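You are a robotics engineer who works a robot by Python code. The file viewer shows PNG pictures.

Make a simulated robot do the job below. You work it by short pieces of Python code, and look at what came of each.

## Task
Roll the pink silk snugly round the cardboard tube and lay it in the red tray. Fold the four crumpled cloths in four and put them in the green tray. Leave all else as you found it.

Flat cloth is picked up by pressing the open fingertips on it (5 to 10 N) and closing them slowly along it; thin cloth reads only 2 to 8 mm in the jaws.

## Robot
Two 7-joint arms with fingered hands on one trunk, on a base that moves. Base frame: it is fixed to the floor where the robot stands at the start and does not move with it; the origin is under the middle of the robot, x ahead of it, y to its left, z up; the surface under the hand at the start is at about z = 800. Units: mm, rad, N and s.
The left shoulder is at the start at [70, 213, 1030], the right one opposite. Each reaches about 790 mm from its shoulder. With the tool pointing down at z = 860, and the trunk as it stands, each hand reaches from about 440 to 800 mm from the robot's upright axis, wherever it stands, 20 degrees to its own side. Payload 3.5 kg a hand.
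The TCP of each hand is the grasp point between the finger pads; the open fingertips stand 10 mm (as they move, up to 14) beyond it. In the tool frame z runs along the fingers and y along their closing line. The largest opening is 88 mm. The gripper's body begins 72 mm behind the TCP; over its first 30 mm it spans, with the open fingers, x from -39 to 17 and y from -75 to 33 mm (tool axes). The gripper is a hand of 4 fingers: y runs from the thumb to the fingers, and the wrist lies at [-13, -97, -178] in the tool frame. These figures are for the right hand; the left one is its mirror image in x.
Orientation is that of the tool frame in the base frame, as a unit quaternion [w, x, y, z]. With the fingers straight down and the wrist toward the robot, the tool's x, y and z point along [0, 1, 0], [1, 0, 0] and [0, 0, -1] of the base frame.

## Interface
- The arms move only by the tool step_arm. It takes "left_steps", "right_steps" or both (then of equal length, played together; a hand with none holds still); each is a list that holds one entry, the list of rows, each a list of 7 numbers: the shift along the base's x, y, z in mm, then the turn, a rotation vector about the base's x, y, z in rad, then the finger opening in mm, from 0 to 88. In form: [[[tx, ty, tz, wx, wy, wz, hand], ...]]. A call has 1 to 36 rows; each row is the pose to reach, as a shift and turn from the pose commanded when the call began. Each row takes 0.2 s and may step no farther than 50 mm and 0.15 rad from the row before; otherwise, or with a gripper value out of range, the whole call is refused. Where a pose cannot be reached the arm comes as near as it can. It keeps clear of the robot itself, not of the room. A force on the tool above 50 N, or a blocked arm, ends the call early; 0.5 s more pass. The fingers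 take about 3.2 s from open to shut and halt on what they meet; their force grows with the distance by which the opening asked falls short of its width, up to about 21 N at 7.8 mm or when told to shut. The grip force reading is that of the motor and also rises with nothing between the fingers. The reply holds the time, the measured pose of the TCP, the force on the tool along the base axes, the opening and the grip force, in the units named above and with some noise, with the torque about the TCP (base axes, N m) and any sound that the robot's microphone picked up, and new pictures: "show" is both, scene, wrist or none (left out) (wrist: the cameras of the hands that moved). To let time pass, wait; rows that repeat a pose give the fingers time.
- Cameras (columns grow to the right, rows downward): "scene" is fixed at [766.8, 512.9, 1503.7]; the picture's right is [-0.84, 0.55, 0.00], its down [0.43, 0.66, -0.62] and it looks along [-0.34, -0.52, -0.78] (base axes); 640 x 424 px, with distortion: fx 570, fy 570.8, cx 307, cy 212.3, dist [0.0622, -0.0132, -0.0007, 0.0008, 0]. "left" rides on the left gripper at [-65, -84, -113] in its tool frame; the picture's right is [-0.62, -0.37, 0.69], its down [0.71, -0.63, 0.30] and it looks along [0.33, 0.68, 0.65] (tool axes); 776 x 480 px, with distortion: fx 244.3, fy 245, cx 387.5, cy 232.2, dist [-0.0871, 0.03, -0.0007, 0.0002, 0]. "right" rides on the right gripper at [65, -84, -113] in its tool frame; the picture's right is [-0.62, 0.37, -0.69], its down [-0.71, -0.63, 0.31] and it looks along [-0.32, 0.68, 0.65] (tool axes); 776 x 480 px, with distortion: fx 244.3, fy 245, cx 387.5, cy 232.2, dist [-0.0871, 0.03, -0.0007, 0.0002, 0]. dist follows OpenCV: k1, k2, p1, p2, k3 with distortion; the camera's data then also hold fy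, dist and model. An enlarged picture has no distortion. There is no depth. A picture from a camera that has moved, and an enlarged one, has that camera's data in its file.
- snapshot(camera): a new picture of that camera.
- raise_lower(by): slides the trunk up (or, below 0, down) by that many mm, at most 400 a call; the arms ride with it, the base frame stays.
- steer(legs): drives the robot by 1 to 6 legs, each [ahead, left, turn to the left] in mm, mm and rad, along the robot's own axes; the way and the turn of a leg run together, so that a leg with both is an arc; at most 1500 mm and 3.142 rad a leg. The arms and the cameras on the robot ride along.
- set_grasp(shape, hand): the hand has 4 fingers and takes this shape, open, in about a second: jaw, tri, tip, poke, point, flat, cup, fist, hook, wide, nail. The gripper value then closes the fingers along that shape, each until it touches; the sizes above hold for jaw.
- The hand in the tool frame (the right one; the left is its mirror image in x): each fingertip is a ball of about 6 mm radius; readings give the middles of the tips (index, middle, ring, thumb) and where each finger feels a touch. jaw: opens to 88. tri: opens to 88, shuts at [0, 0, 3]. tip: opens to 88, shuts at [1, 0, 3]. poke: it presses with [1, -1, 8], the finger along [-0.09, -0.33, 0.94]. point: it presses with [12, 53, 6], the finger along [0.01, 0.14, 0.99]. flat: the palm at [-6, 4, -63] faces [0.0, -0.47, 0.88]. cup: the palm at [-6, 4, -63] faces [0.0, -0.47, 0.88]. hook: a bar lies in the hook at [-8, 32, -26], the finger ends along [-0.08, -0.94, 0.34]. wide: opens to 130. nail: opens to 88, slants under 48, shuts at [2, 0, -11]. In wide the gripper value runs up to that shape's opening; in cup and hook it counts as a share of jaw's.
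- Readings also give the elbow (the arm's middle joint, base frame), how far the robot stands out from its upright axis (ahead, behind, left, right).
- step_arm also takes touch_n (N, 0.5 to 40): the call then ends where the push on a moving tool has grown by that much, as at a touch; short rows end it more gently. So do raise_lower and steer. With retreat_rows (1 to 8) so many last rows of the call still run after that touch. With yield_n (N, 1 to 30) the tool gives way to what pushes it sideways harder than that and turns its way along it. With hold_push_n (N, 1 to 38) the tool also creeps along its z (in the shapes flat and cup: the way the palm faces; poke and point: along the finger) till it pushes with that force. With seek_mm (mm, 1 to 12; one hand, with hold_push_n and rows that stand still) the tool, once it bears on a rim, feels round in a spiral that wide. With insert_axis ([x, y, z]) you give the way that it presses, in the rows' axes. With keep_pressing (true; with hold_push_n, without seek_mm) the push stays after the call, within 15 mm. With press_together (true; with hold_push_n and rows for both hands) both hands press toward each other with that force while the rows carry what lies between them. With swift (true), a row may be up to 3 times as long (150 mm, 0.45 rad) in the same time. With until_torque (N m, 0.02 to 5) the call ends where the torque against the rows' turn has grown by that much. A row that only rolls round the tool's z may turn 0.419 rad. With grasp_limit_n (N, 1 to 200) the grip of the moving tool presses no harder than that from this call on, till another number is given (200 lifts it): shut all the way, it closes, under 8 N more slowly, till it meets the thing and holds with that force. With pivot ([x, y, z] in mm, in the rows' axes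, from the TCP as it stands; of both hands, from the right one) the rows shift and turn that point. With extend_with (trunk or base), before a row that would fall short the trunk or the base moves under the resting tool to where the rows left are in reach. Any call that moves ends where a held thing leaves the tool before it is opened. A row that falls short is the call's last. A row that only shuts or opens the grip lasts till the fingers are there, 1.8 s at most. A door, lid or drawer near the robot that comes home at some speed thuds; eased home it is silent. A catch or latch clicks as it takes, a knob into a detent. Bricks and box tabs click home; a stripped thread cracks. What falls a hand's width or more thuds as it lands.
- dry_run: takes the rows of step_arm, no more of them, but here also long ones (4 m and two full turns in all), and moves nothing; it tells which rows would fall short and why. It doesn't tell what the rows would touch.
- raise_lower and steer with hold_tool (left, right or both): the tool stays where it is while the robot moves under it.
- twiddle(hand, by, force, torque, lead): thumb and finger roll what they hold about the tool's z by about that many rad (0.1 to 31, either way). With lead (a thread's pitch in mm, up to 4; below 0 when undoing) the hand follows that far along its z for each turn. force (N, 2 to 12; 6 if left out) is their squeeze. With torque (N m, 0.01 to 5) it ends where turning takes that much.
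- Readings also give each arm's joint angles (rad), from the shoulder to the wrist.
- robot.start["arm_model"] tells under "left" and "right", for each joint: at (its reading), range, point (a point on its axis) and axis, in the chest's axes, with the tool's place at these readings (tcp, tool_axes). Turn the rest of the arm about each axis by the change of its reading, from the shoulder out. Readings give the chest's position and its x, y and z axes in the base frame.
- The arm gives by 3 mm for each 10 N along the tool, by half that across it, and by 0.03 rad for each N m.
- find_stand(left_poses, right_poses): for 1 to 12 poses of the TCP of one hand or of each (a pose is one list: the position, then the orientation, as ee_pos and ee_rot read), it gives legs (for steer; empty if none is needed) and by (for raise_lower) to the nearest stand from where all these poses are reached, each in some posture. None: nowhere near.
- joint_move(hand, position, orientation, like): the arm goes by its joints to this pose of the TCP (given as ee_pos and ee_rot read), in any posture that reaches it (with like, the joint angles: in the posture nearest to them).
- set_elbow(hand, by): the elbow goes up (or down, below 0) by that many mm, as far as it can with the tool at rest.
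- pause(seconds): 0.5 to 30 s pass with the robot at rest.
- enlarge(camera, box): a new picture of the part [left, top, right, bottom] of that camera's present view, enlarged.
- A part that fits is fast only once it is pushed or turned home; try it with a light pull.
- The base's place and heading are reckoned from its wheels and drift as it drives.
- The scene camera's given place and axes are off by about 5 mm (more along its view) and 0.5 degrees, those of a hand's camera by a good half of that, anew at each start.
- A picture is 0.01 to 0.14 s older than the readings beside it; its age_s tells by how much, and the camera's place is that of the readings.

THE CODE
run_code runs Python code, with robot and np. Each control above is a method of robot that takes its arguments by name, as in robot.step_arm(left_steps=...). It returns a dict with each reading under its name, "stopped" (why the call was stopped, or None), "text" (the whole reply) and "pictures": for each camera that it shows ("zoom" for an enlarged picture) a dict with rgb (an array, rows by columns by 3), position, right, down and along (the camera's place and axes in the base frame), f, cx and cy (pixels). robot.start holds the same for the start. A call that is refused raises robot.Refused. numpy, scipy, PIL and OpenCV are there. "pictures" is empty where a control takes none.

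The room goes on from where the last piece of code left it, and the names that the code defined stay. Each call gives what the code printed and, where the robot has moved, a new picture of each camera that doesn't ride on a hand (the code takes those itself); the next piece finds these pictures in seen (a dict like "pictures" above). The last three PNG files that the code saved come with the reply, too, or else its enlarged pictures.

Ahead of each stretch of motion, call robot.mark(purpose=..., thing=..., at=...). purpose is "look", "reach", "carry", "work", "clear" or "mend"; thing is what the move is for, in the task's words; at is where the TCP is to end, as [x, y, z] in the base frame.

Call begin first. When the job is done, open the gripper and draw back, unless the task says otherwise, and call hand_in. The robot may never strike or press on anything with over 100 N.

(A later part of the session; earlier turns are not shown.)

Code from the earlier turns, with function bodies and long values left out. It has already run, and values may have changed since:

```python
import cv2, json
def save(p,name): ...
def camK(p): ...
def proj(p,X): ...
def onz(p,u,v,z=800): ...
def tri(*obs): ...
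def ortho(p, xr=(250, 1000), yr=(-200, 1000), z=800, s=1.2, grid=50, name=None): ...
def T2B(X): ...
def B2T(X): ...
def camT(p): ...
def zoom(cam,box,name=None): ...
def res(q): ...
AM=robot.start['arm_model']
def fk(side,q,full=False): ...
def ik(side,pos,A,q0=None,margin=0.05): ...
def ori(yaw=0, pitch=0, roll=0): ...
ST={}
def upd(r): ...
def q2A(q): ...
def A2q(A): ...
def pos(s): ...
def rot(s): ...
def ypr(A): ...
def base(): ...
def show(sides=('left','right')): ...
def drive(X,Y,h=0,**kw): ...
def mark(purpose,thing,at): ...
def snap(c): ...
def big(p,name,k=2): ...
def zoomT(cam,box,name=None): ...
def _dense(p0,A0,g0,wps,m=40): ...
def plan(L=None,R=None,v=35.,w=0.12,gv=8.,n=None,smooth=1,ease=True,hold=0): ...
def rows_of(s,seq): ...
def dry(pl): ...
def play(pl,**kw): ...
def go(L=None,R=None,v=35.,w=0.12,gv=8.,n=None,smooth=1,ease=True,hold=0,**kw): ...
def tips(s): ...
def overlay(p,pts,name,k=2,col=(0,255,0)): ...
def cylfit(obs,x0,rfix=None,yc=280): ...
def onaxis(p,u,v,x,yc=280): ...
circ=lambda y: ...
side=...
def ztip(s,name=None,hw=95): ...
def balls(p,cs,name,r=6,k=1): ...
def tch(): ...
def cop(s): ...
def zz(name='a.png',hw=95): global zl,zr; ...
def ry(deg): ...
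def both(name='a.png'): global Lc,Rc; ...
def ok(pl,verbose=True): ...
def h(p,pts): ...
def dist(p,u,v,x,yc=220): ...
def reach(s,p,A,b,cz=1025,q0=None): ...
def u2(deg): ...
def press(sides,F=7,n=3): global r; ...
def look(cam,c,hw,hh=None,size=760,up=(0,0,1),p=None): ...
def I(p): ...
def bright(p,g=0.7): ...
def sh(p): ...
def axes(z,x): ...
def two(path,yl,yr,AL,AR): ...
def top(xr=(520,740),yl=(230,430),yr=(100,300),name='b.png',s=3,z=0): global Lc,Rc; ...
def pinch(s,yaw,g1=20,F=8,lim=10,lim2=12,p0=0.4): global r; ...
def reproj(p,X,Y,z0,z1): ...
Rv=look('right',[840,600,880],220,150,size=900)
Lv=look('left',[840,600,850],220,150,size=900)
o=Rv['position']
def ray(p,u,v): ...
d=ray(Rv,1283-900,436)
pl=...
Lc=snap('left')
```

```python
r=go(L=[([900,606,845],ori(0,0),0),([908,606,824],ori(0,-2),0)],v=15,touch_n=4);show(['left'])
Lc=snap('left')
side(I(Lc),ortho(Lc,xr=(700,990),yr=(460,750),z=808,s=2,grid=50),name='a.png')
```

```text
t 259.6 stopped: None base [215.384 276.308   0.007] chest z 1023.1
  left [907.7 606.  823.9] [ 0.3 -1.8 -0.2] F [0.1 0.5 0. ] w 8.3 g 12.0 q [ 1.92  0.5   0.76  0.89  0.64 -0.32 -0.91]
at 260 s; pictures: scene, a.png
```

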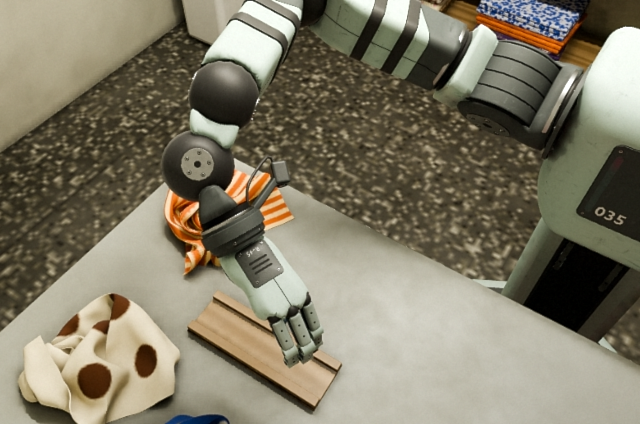

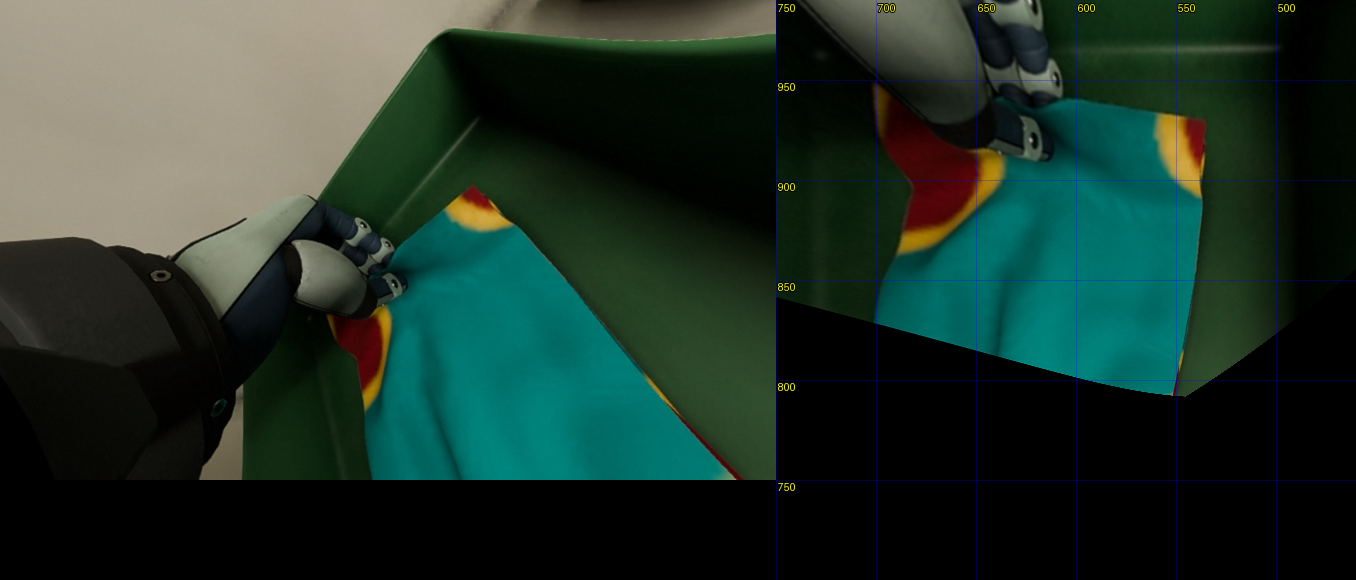

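```python
mark('clear','teal cloth',[800,590,950])
r=go(L=[([911,606,825],None,30)],gv=6,ease=False)
r=go(L=[([911,606,870],ori(0,0),32),([880,603,925],ori(0,3),34),([800,590,950],ori(0,5),38)],v=30);show(['left'])
Lc=snap('left')
side(I(Lc),ortho(Lc,xr=(700,990),yr=(460,750),z=808,s=2,grid=50),name='a.png')
```

```text
t 264.1 stopped: None base [215.384 276.308   0.007] chest z 1023.7
  left [799.9 589.9 950.2] [-0.1  5.1  0.1] F [ 0.8  0.3 -0.4] w 36.0 g 0.0 q [ 2.44  0.85  0.82  1.65  0.91 -0.04 -0.79]
at 264 s; pictures: scene, a.png
```

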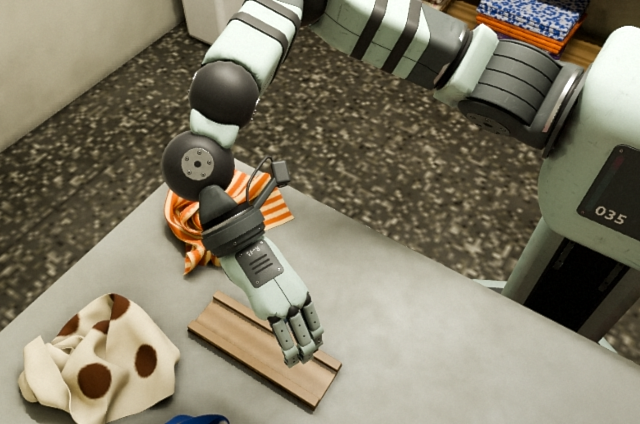

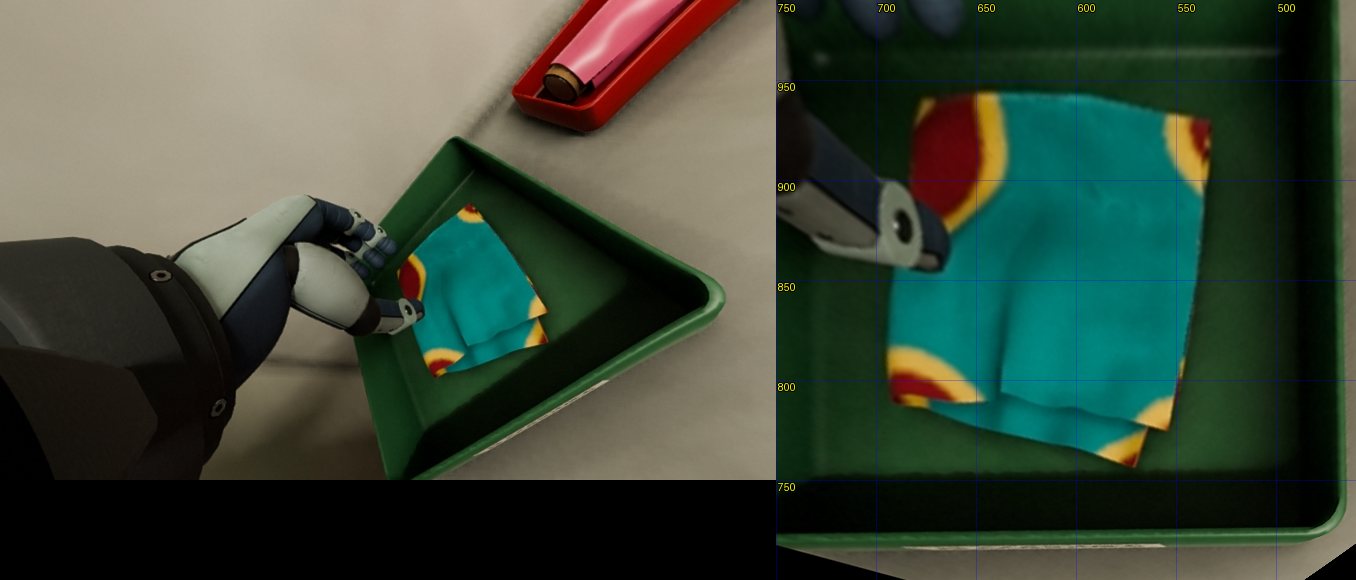

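```python
a=look('left',[850,612,808],120,110,size=760)
b=look('right',[875,-20,820],150,110,size=760)
c=look('scene',[830,-60,820],200,140,size=760)
save(I(a),'a.png') if False else None
side(I(a),I(b),name='a.png')
Rc=snap('right');side(I(Rc),I(c),name='b.png')
```

```text
at 264 s; pictures: a.png, b.png
```

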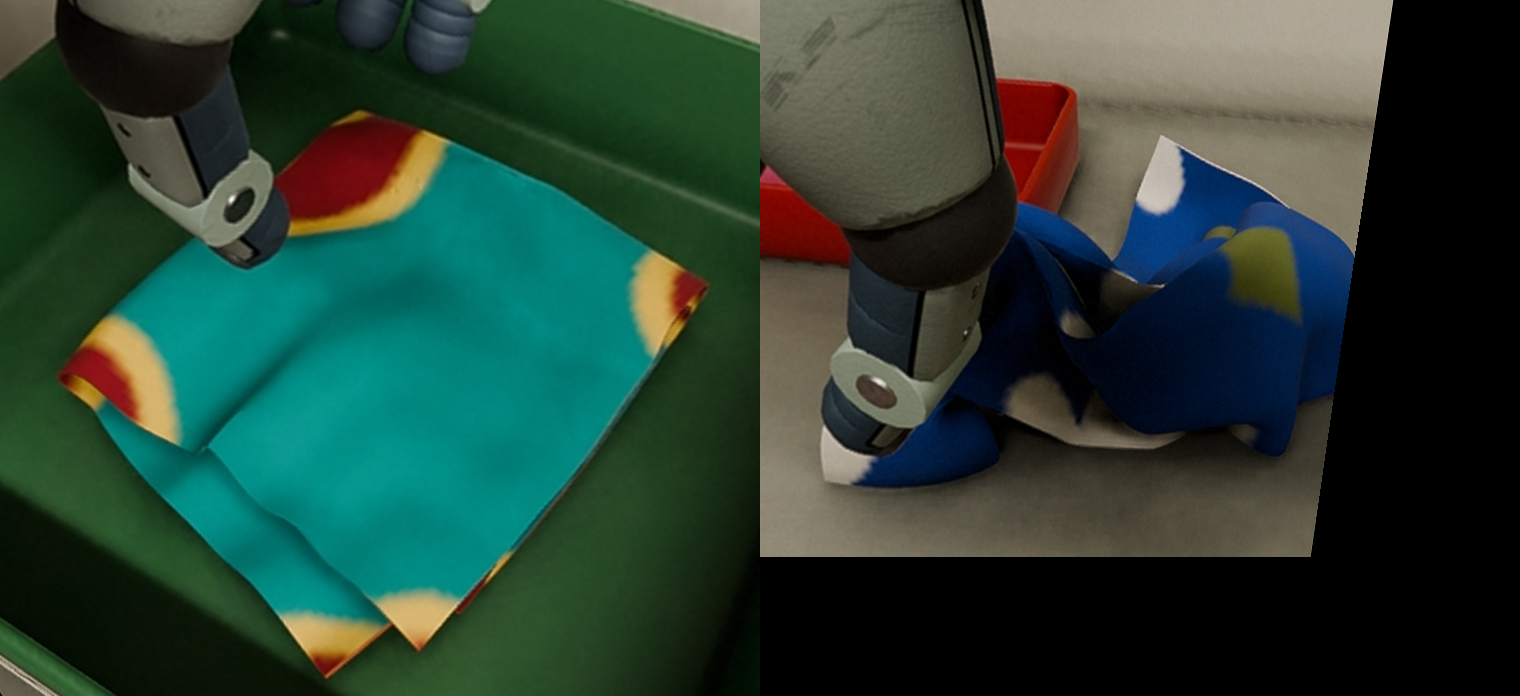

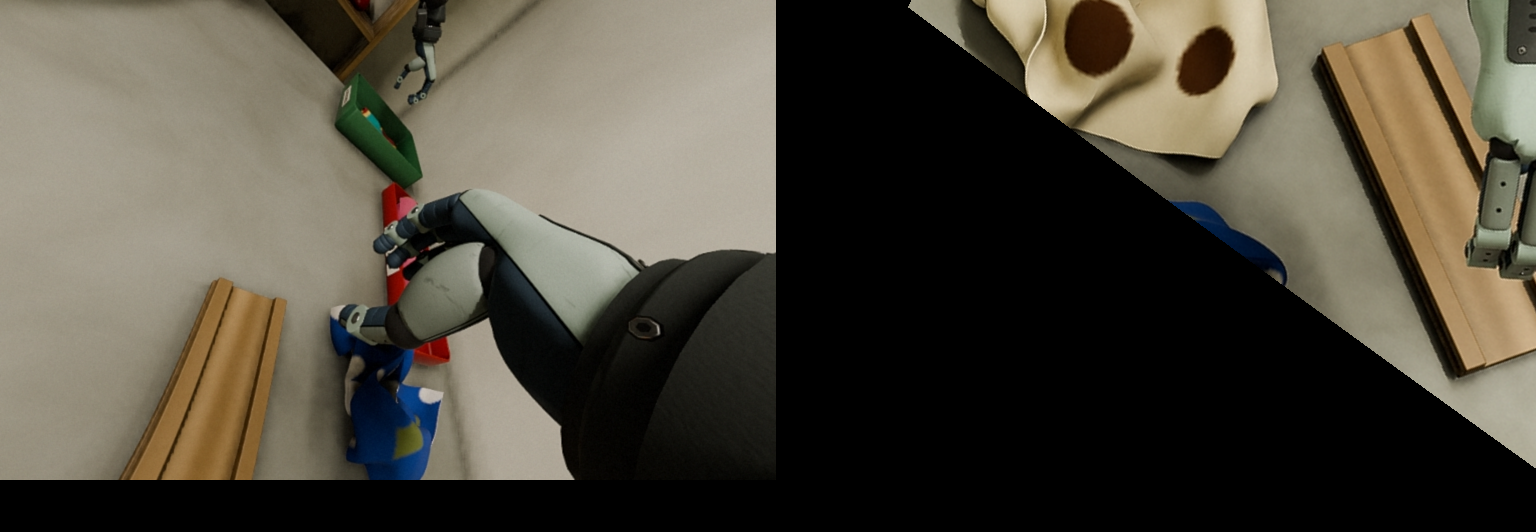

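```python
for k,v in list(globals().items()):
    if isinstance(v,np.ndarray) and v.shape==(3,3) and not k.startswith('_'):
        try: print(k,ypr(v),'z',v[:,2].round(2),'y',v[:,1].round(2))
        except Exception as e: pass
```

```text
RT [113.  -0. 180.] z [0. 0. 1.] y [-0.39  0.92  0.  ]
DOWN [ 0. -0.  0.] z [ 0.  0. -1.] y [1. 0. 0.]
A [-19.9  -0.3  90. ] z [0.34 0.94 0.  ] y [ 0.94 -0.34 -0.01]
AL [-76.1   3.6   0.1] z [ 0.02 -0.06 -1.  ] y [ 0.24 -0.97  0.06]
AR [79.9  2.5  0.1] z [ 0.01  0.04 -1.  ] y [0.18 0.98 0.04]
AH [-20.  -0.  90.] z [0.34 0.94 0.  ] y [ 0.94 -0.34  0.  ]
Ab [-49.  -8.  -0.] z [-0.09  0.11 -0.99] y [ 0.65 -0.75 -0.14]
at 264 s; pictures: none, as the robot has not moved
```

```python
Rc=snap('right');print(Rc.keys())
b=base()
for p,A in (([630,420,821],ori(-45,5)),([630,420,821],ori(-30,15)),([870,400,915],ori(-45,15)),([690,150,1220],ori(-20,30)),([690,150,1220],ori(0,35)),([780,60,812],ori(-55,0)),([660,400,1120],ori(-30,20))):
    print('L',p,ypr(A),reach('left',p,A,b))
for p,A in (([630,130,821],ori(45,5)),([630,130,821],ori(10,5,30)),([870,150,915],ori(20,15,20)),([690,60,960],ori(-20,0,90)),([680,-60,960],ori(-20,0,90)),([660,160,1120],ori(0,15,45))):
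    print('R',p,ypr(A),reach('right',p,A,b,q0=ST['right_joints'] if 'right_joints' in ST else None))
print([k for k in ST])
```

```text
dict_keys(['position', 'right', 'down', 'along', 'f', 'cx', 'cy', 'fy', 'dist', 'model', 'age_s', 'rgb'])
L [630, 420, 821] [-45.   5.   0.] (0.0, array([ 2.3 ,  0.99,  0.72,  2.35,  0.5 ,  0.18, -1.16]))
L [630, 420, 821] [-30.  15.  -0.] (7.5, array([ 0.8 ,  1.03,  2.52,  2.46,  1.24,  0.57, -1.09]))
L [870, 400, 915] [-45.  15.   0.] (0.0, array([ 2.11,  0.53,  0.79,  1.32,  0.2 , -0.38, -1.14]))
L [690, 150, 1220] [-20.  30.  -0.] (0.0, array([ 2.85, -0.05,  1.22,  1.38,  0.92, -0.22, -0.2 ]))
L [690, 150, 1220] [ 0. 35.  0.] (0.0, array([ 2.92, -0.33,  1.18,  1.19,  1.2 , -0.24, -0.03]))
L [780, 60, 812] [-55.  -0.   0.] (9.1, array([ 1.72, -0.35,  1.24,  0.72,  0.73, -0.23, -1.24]))
L [660, 400, 1120] [-30.  20.   0.] (0.0, array([ 2.86,  0.85,  1.07,  2.08,  0.85, -0.26, -0.62]))
R [630, 130, 821] [45.  5.  0.] (0.0, array([ 2.31,  0.99,  0.72,  2.35,  0.5 ,  0.18, -1.16]))
R [630, 130, 821] [10.  5. 30.] (0.0, array([ 2.2 ,  1.22,  0.72,  2.39,  0.4 ,  0.3 , -0.67]))
R [870, 150, 915] [20. 15. 20.] (0.0, array([ 2.06,  0.62,  0.9 ,  1.4 ,  0.27, -0.23, -0.76]))
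R [690, 60, 960] [-20.  -0.  90.] (0.0, array([ 2.08,  1.61,  0.7 ,  2.27, -0.28,  0.06, -0.24]))
R [680, -60, 960] [-20.  -0.  90.] (0.0, array([ 2.21,  1.9 ,  0.83,  2.02,  0.07, -0.38, -0.24]))
R [660, 160, 1120] [-0. 15. 45.] (0.0, array([ 2.71,  1.1 ,  1.15,  2.2 ,  0.73, -0.11,  0.01]))
['stopped', 'time', 'left_ee_pos', 'left_ee_rot', 'left_contact_force', 'left_torque', 'left_gripper_width', 'left_grasp_force', 'left_shape', 'left_fingertips', 'left_joint angles', 'left_elbow', 'right_ee_pos', 'right_ee_rot', 'right_contact_force', 'right_torque', 'right_gripper_width', 'right_grasp_force', 'right_shape', 'right_fingertips', 'right_joint angles', 'right_elbow', 'trunk travel left (down, up)', 'robot x, y, heading', 'stands out', 'chest position', 'chest axes', "right joints allow a turn about the tool's z of", 'left_mean force', 'right_mean force', 'right_touch', 'stopped in row 6 (right hand)', "left joints allow a turn about the tool's z of", 'left_touch', 'stopped in row 11 (left hand)', 'stopped in row 5 (left hand)', 'stopped in row 4 (left hand)']
at 264 s; pictures: none, as the robot has not moved
```

```python
def ray(p,u,v):
    K,d,R,c=camK(p)
    xy=cv2.undistortPointsIter(np.array([[[u,v]]],float),K,np.array(d,float),None,None,(3,50,1e-9))[0,0]
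    w=R.T@np.array([xy[0],xy[1],1.]);return c,w/np.linalg.norm(w)
P=np.array([780,60,807.]);print(onz(Rc,*proj(Rc,P),807))
ortho(Rc,xr=(720,1010),yr=(-130,130),z=807,s=3,grid=20,name='a.png')
for b in ([215,276],[215,230],[215,200]):
    print(b,[reach('left',p,A,b)[0] for p,A in (([785,55,812],ori(-55,0)),([908,606,824],ori(0,0)),([630,420,821],ori(-45,5)))],reach('right',[630,130,821],ori(10,5,30),b)[0])
print(reach('right',[785,55,812],ori(-55,0),base()), [AM['right']['range'][i] for i in range(7)])
S=snap('scene');print(onz(sh(S),341,366,823))
```

```text
[779.97870098  60.00332999 807.        ]
[215, 276] [14.0, 0.0, 0.0] 0.0
[215, 230] [0.0, 0.0, 0.0] 0.0
[215, 200] [0.0, 0.0, 0.0] 0.0
(0.0, array([ 2.09,  0.17,  0.72,  1.49,  1.25, -0.04,  0.57])) [[-1.15192, 2.96706], [-0.40143, 2.56563], [-2.56563, 2.56563], [0.03491, 2.51327], [-1.46608, 1.46608], [-2.00713, 2.00713], [-3.00197, 3.00197]]
[638.09853969  39.43083815 823.        ]
at 264 s; pictures: a.png
```

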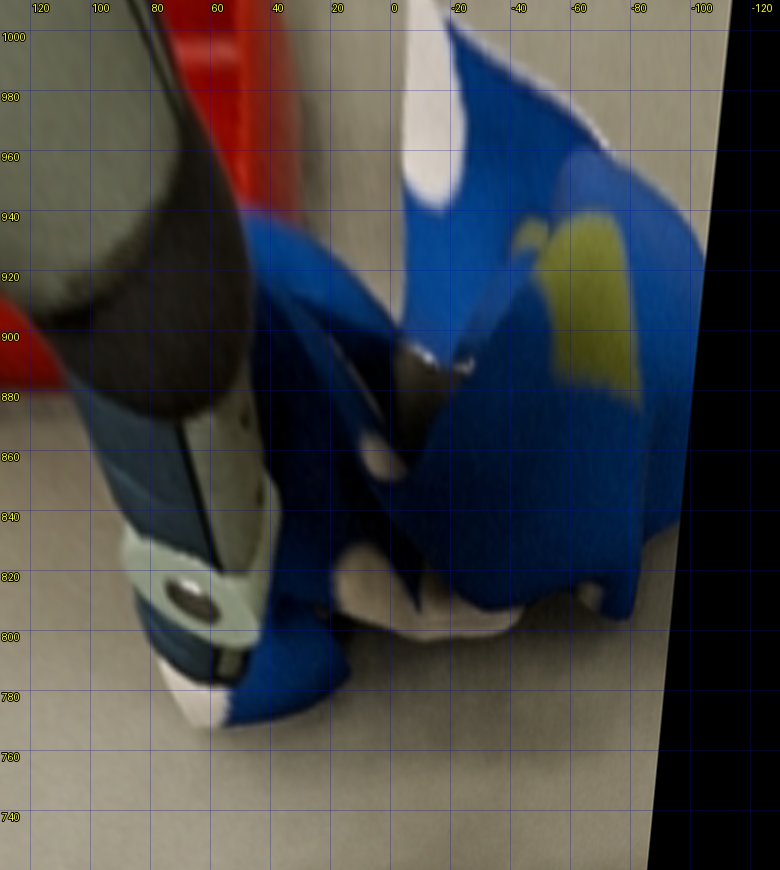

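```python
mark('reach','blue cloth',[770,55,885])
pl=plan(L=[([750,500,975],ori(5,3,-35),40),([685,350,970],ori(20,0,-90),40)],R=[([720,35,935],ori(20,6),38),([762,58,885],ori(-25,0),36)],v=35,w=0.13)
print(ok(pl))
r=play(pl);show()
Rc=snap('right')
a=look('right',[800,40,810],80,70,size=700);b=look('left',[800,40,820],90,70,size=700)
side(I(a),I(b),name='a.png');side(I(Rc),ortho(Rc,xr=(740,880),yr=(-30,110),z=807,s=4,grid=20),name='b.png')
```

```text
True
t 268.4 stopped: None base [215.384 276.308   0.007] chest z 1023.3
  left [685.3 348.3 970.3] [ 19.9   0.2 -90.2] F [ 1.2  0.3 -1. ] w 40.1 g 0.0 q [ 1.7   1.1   0.97  2.44 -0.64  0.64 -0.42]
  right [762.4  56.6 884.1] [-24.6  -0.1   0.1] F [ 0.2 -0.1  0.1] w 36.4 g 0.0 q [2.35 0.5  0.82 1.85 1.13 0.09 0.08]
at 268 s; pictures: scene, a.png, b.png
```

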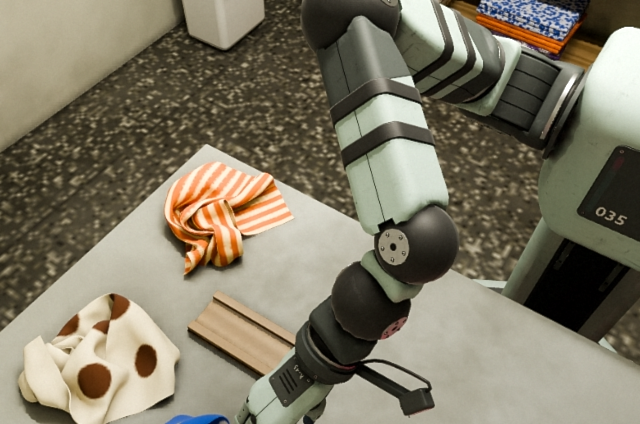

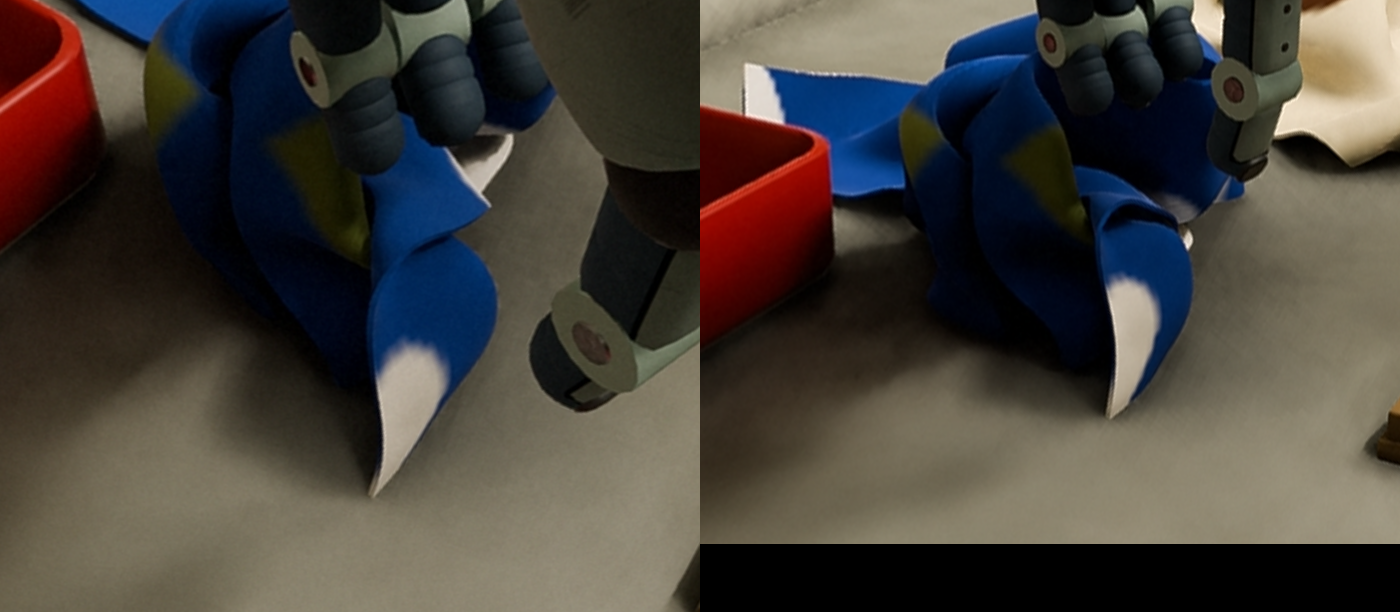

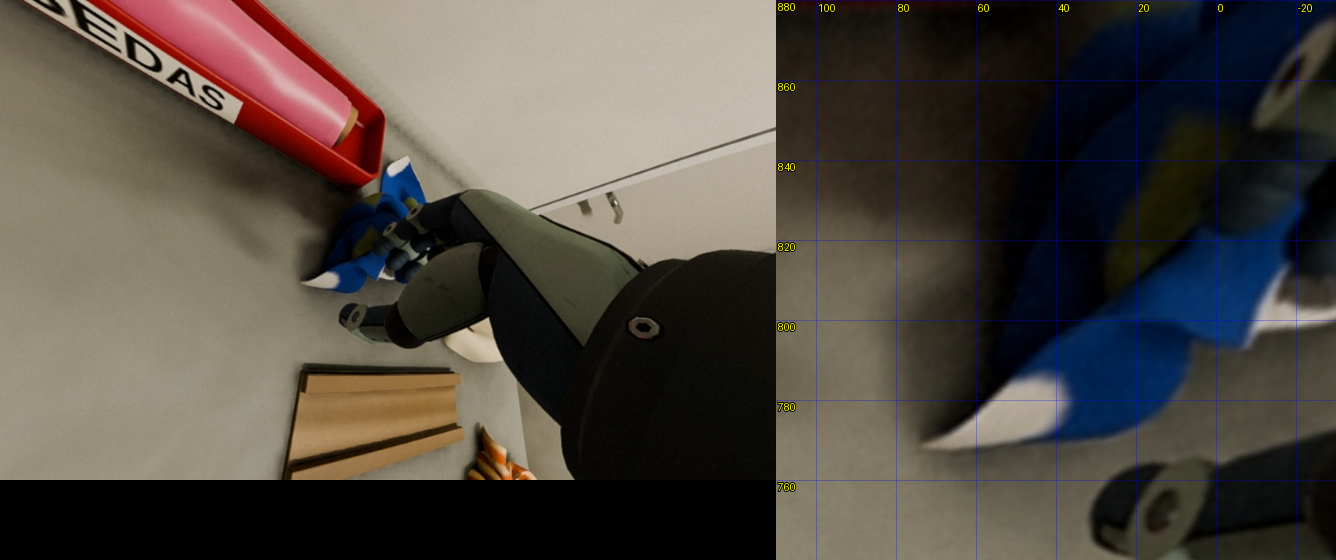

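```python
print('tip',tri((a,374,497),(b,412,418)))
print('white top',tri((a,382,365),(b,407,288)))
print('white far end',tri((a,446,375),(b,459,305)))
print('edge top',tri((a,376,283),(b,398,230)))
print('bottom bend',tri((a,495,310),(b,491,278)))
print('white bottom',tri((a,425,430),(b,445,372)))
print(tips('right'))
for t in ST['right_fingertips']:
    P=pos('right')+rot('right')@np.array(t);print(P.round(0),proj(a,P).round(0),proj(b,P).round(0)+[700,0])
```

```text
tip (array([767. ,  70.6, 801.9]), [2.4, 2.4])
white top (array([775.3,  58.4, 829.6]), [2.0, 2.0])
white far end (array([766.1,  48.7, 823. ]), [2.1, 2.1])
edge top (array([783.6,  49.1, 839.6]), [2.4, 2.4])
bottom bend (array([768. ,  27.3, 820.9]), [1.9, 1.9])
white bottom (array([767. ,  53.3, 806.3]), [2.0, 2.0])
[[786.44680488  51.42227273 880.87297587]
 [780.1173404   38.81435284 879.85403756]
 [776.06449258  25.15484259 884.23150308]
 [740.06840741  67.83646751 880.73711515]]
[786.  51. 881.] [373. 130.] [1074.   70.]
[780.  39. 880.] [448. 110.] [1124.   63.]
[776.  25. 884.] [516.  56.] [1166.   33.]
[740.  68. 881.] [568. 339.] [1220.  129.]
at 268 s; pictures: none, as the robot has not moved
```

```python
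A1=ori(10,0,-40);G1=np.array([770,54,823.5]);pre=G1-45*A1[:,2]
print(pre,reach('left',G1,A1,base()))
mark('reach','blue cloth',pre)
pl=plan(L=[([730,220,930],ori(15,0,-65),34),(pre,A1,28)],R=[([735,-10,935],ori(-22,0,30),38),([680,-130,970],ori(-20,0,90),40)],v=35,w=0.13)
print(ok(pl))
r=play(pl);show()
a=look('left',[770,65,830],60,55,size=700);b=look('right',[770,65,830],70,60,size=700)
side(I(a),I(b),name='a.png')
```

```text
[764.97714963  82.48599997 857.97199994] (0.0, array([ 1.76, -0.22,  1.21,  1.24,  0.7 ,  0.44,  0.29]))
True
t 272.4 stopped: None base [215.384 276.308   0.007] chest z 1023.1
  left [765.   83.5 857.5] [ 10.   -0.3 -40.1] F [ 0.7  0.4 -0.7] w 28.6 g 0.0 q [ 1.95 -0.14  1.14  1.44  0.7   0.37  0.45]
  right [ 679.6 -129.5  971.2] [-20.   -0.4  89.8] F [ 0.1 -0.3 -1.7] w 38.7 g 0.2 q [ 2.61  2.03  0.84  1.78  0.56 -0.56 -0.4 ]
at 272 s; pictures: scene, a.png
```

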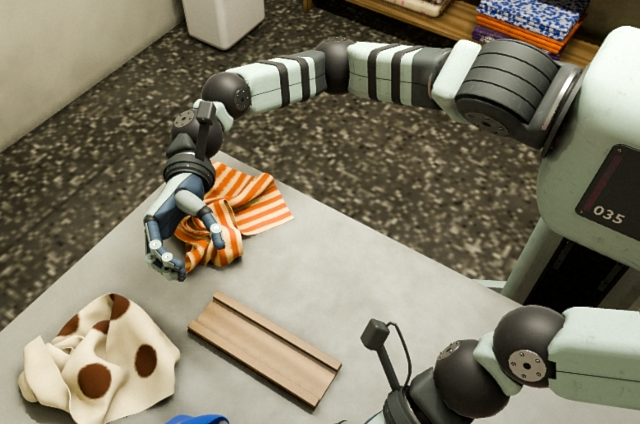

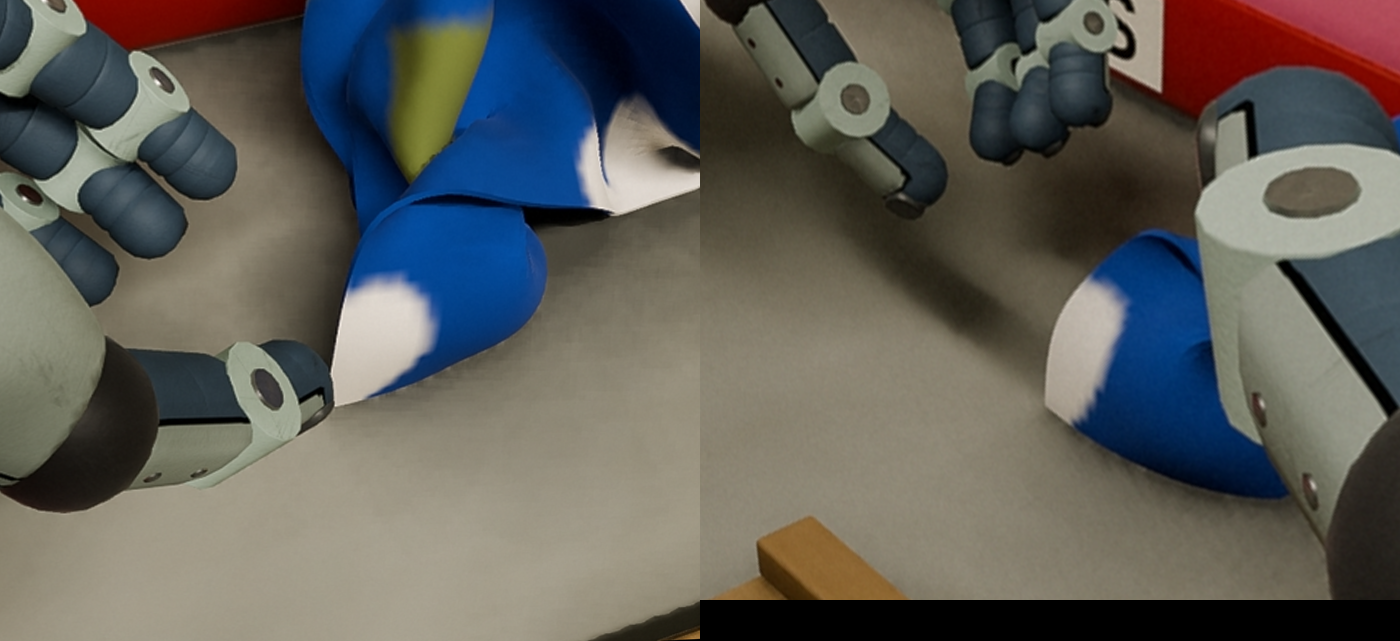

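```python
print('tip',tri((a,333,406),(b,346,404)))
print('white top',tri((a,347,288),(b,386,283)))
print('white far',tri((a,436,330),(b,422,320)))
print('white bottom',tri((a,368,398),(b,372,425)))
print('edge top',tri((a,400,202),(b,448,232)))
def tipsT(s): return np.array([pos(s)+rot(s)@np.array(t) for t in ST[s+'_fingertips']])
for P in tipsT('left'): print(P.round(0),proj(a,P).round(0),proj(b,P).round(0)+[700,0])
print('index seen',tri((a,203,165),(b,380,95)),'thumb seen',tri((a,295,378),(b,217,175)))
print(onz(a,333,406,801))
```

```text
tip (array([770.1,  68.4, 802.1]), [1.4, 1.4])
white top (array([776.9,  63.5, 831.4]), [1.1, 1.1])
white far (array([770.1,  49.2, 829.4]), [5.3, 5.3])
white bottom (array([770.9,  61. , 800.3]), [1.7, 1.7])
edge top (array([782.8,  52.5, 845.4]), [1.8, 1.8])
[786.  82. 859.] [215. 167.] [1060.  119.]
[784.  91. 849.] [167. 228.] [1026.  148.]
[782. 105. 842.] [ 94. 282.] [981. 157.]
[745.  76. 855.] [322. 398.] [909. 205.]
index seen (array([788.7,  83. , 860.7]), [2.9, 2.9]) thumb seen (array([748. ,  79.4, 858.6]), [0.9, 0.9])
[769.09621624  68.70713237 801.        ]
at 272 s; pictures: none, as the robot has not moved
```

```python
mark('reach','blue cloth',[770,52,823])
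r=go(L=[([770,52,823],A1,26)],v=18,touch_n=4);show(['left'])
a=look('left',[770,60,825],55,50,size=700);b=look('right',[770,60,825],70,60,size=700)
side(I(a),I(b),name='a.png')
```

```text
t 274.6 stopped: None base [215.384 276.308   0.007] chest z 1023.1
  left [770.2  52.  823. ] [ 10.    0.1 -39.9] F [ 0.9  0.7 -0.5] w 26.8 g 0.0 q [ 1.86 -0.27  1.09  1.26  0.66  0.37  0.42]
at 275 s; pictures: scene, a.png
```

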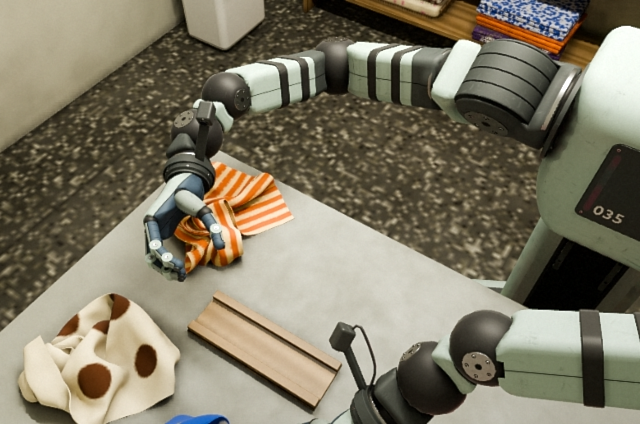

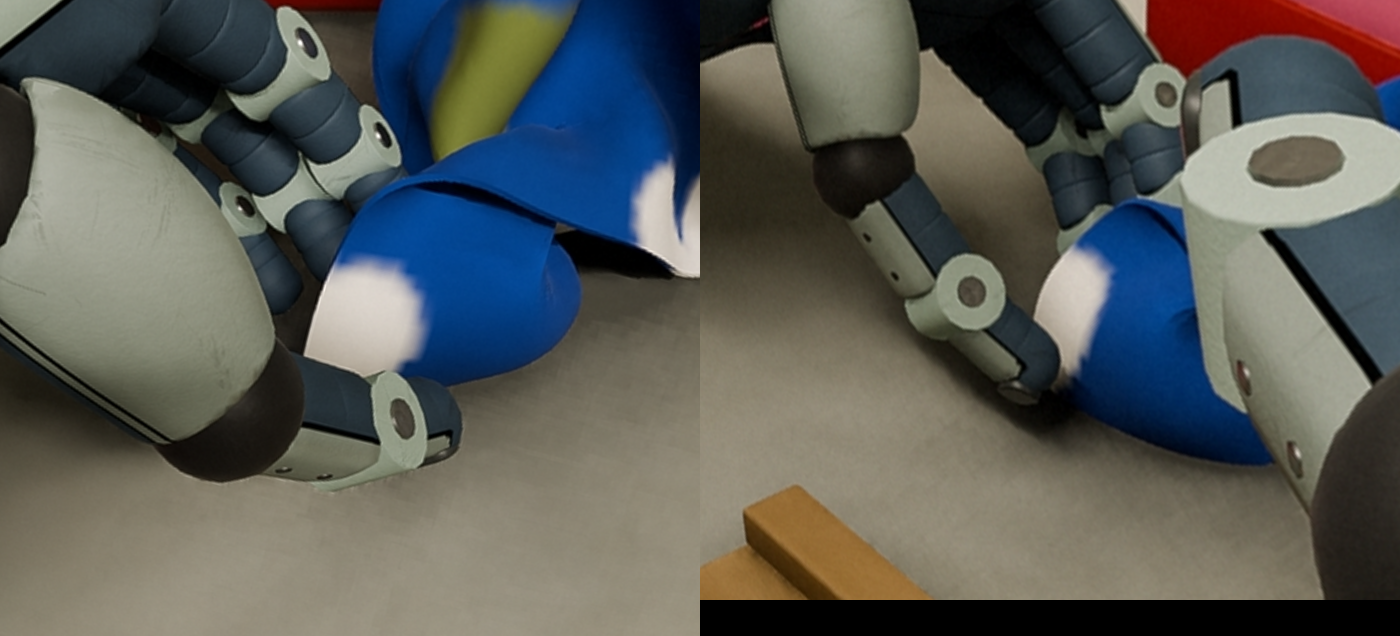

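```python
r=go(L=[(None,None,0)],gv=6,ease=False,hold=1,grasp_limit_n=12);show(['left'])
mark('work','blue cloth',[715,140,1210])
pl=plan(L=[([780,50,880],ori(8,2,-32),0),([785,55,1020],ori(0,12,-10),0),([750,100,1160],ori(-10,25,0),0),([715,140,1210],ori(-15,30,0),0)],v=35)
if ok(pl) and ST['left_grasp_force']>5:
    r=play(pl);show(['left'])
    a=look('right',[715,140,1010],170,230,size=760);b=look('scene',[715,120,1000],170,230,size=760);Lc=snap('left')
    side(I(a),I(b),I(Lc),name='a.png')
```

```text
t 278.8 stopped: None base [215.384 276.308   0.007] chest z 1023.1
  left [770.1  52.1 823.3] [ 10.    0.1 -39.9] F [ 0.9  0.7 -0.4] w 0.0 g 11.6 q [ 1.86 -0.27  1.09  1.26  0.66  0.37  0.42]
left hand would fall short: row 5, 6, 7, 8, 9, 10, 11, 12 (row 5: joint 2 at its end (1 is at the shoulder); short by 23.0 mm and 0.07 rad; another posture of the arm reaches the last pose; with extend_with the robot looks for a place from which the rows are in reach)
at 279 s; pictures: scene
```

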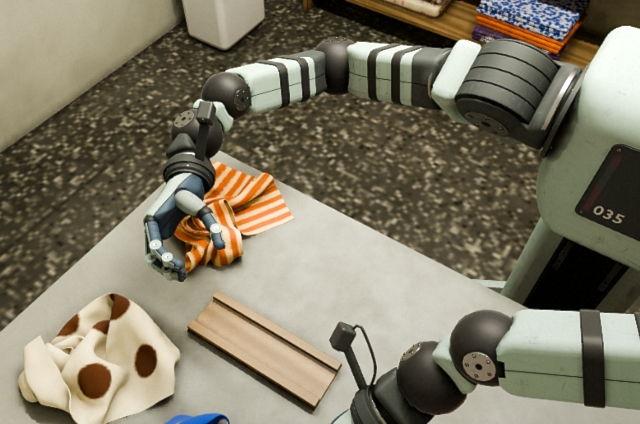

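```python
pl=plan(L=[([772,58,880],ori(5,2,-38),0),([760,95,1010],ori(-8,12,-25),0),([735,145,1140],ori(-18,24,-10),0),([715,170,1210],ori(-20,30,0),0)],v=35)
print(ok(pl))
a=look('left',[770,60,825],55,50,size=600);b=look('right',[770,60,825],70,60,size=600)
side(I(a),I(b),name='a.png')
```

```text
True
at 279 s; pictures: scene, a.png
```

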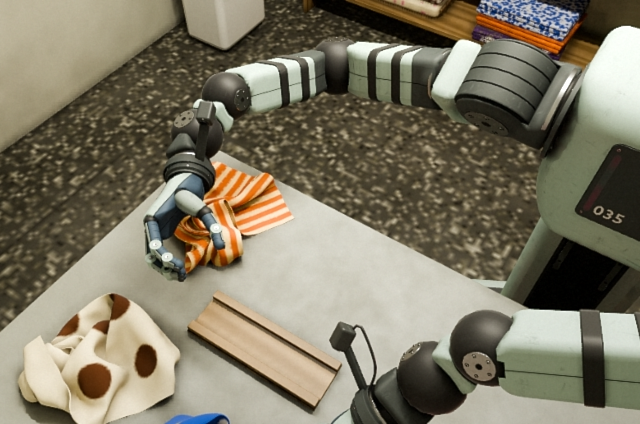

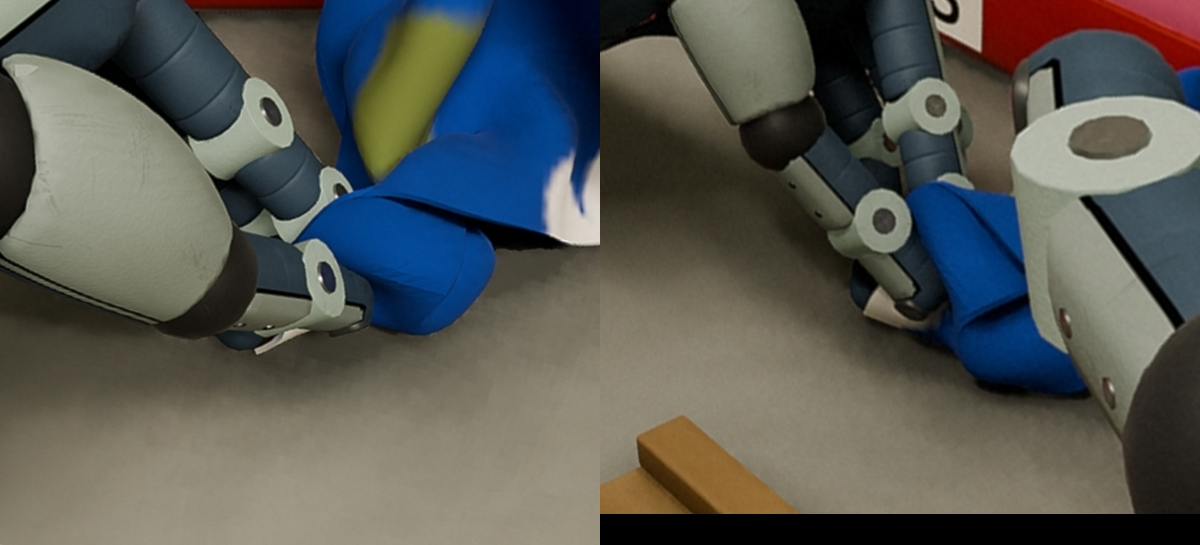

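```python
mark('work','blue cloth',[715,170,1210])
r=play(pl);show(['left'])
a=look('right',[715,160,1010],170,230,size=760);b=look('scene',[715,130,1000],170,230,size=760);Lc=snap('left')
side(I(a),I(b),I(Lc),name='a.png')
```

```text
t 282.0 stopped: None base [215.384 276.308   0.007] chest z 1022.8
  left [ 714.5  169.8 1210.6] [-20.2  30.3  -0.2] F [ 1.   0.6 -0.5] w 0.0 g 11.6 q [ 2.79  0.01  1.22  1.41  0.9  -0.17 -0.25]
at 286 s; pictures: scene, a.png
```

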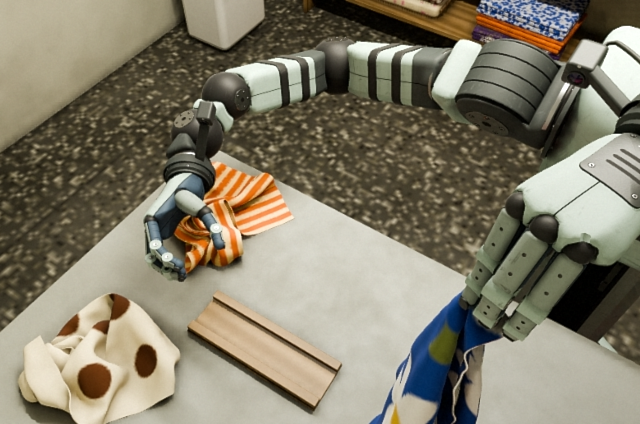

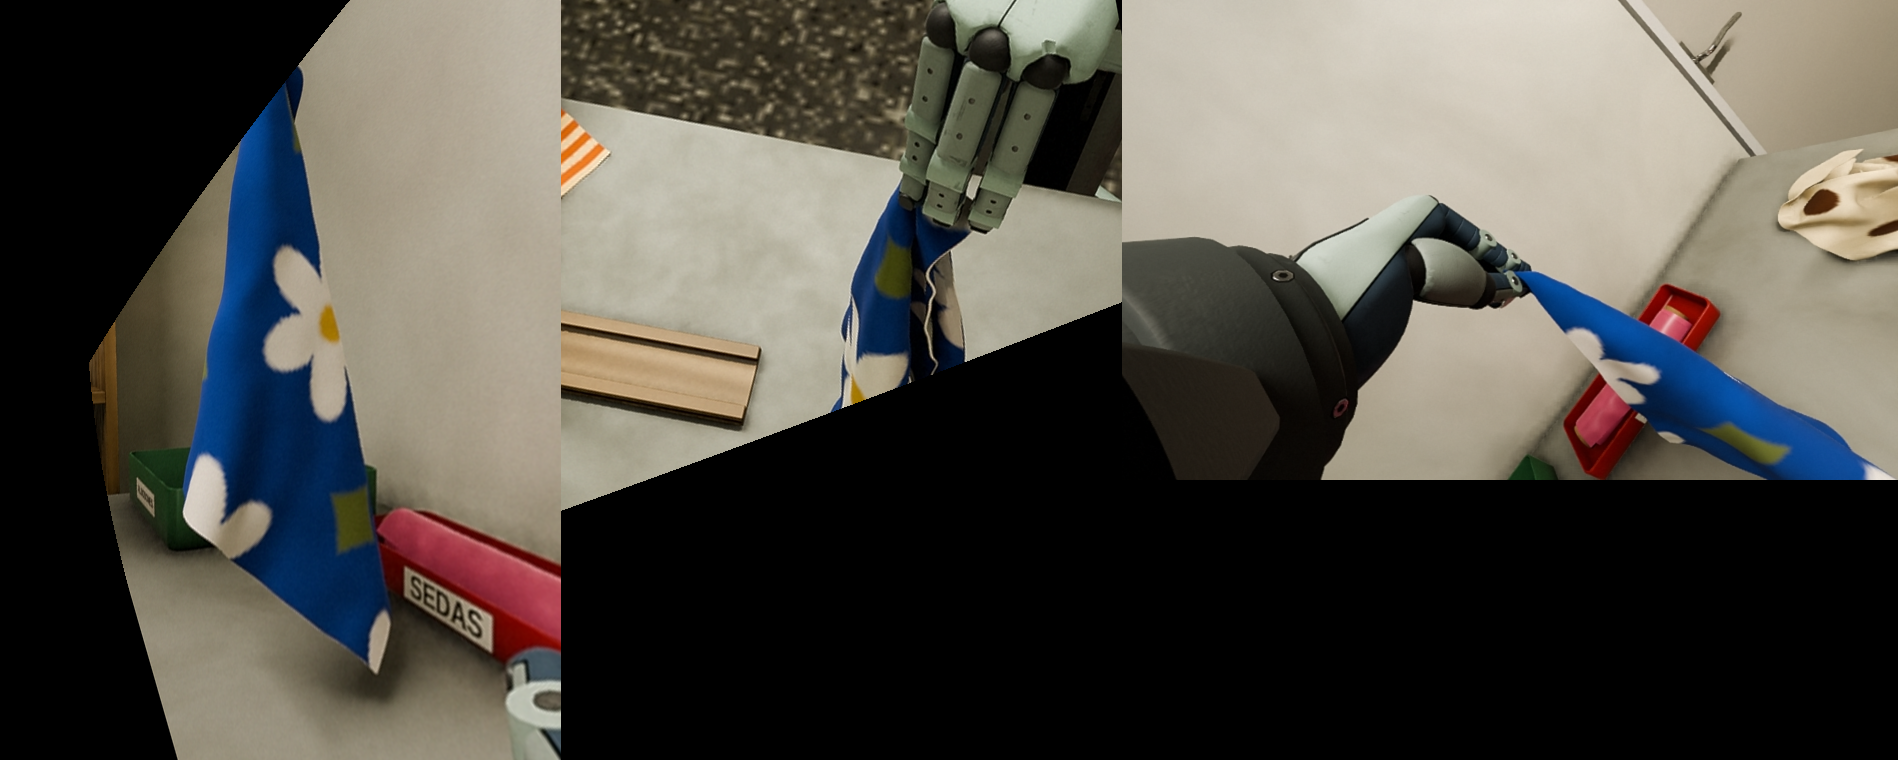

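```python
b=zoomT('scene',[340,270,560,424]);c=zoomT('left',[380,240,776,480]);d=look('right',[700,160,920],110,120,size=700)
side(I(b),I(c),name='a.png');side(I(d),name='b.png')
print(Lc['position'],d['position'],b['position'])
```

```text
[ 571.46880853  153.40424009 1266.8       ] [ 563.15731845 -206.56392396 1036.7       ] [ 906.24911743  172.51431001 1503.7       ]
at 287 s; pictures: a.png, b.png
```

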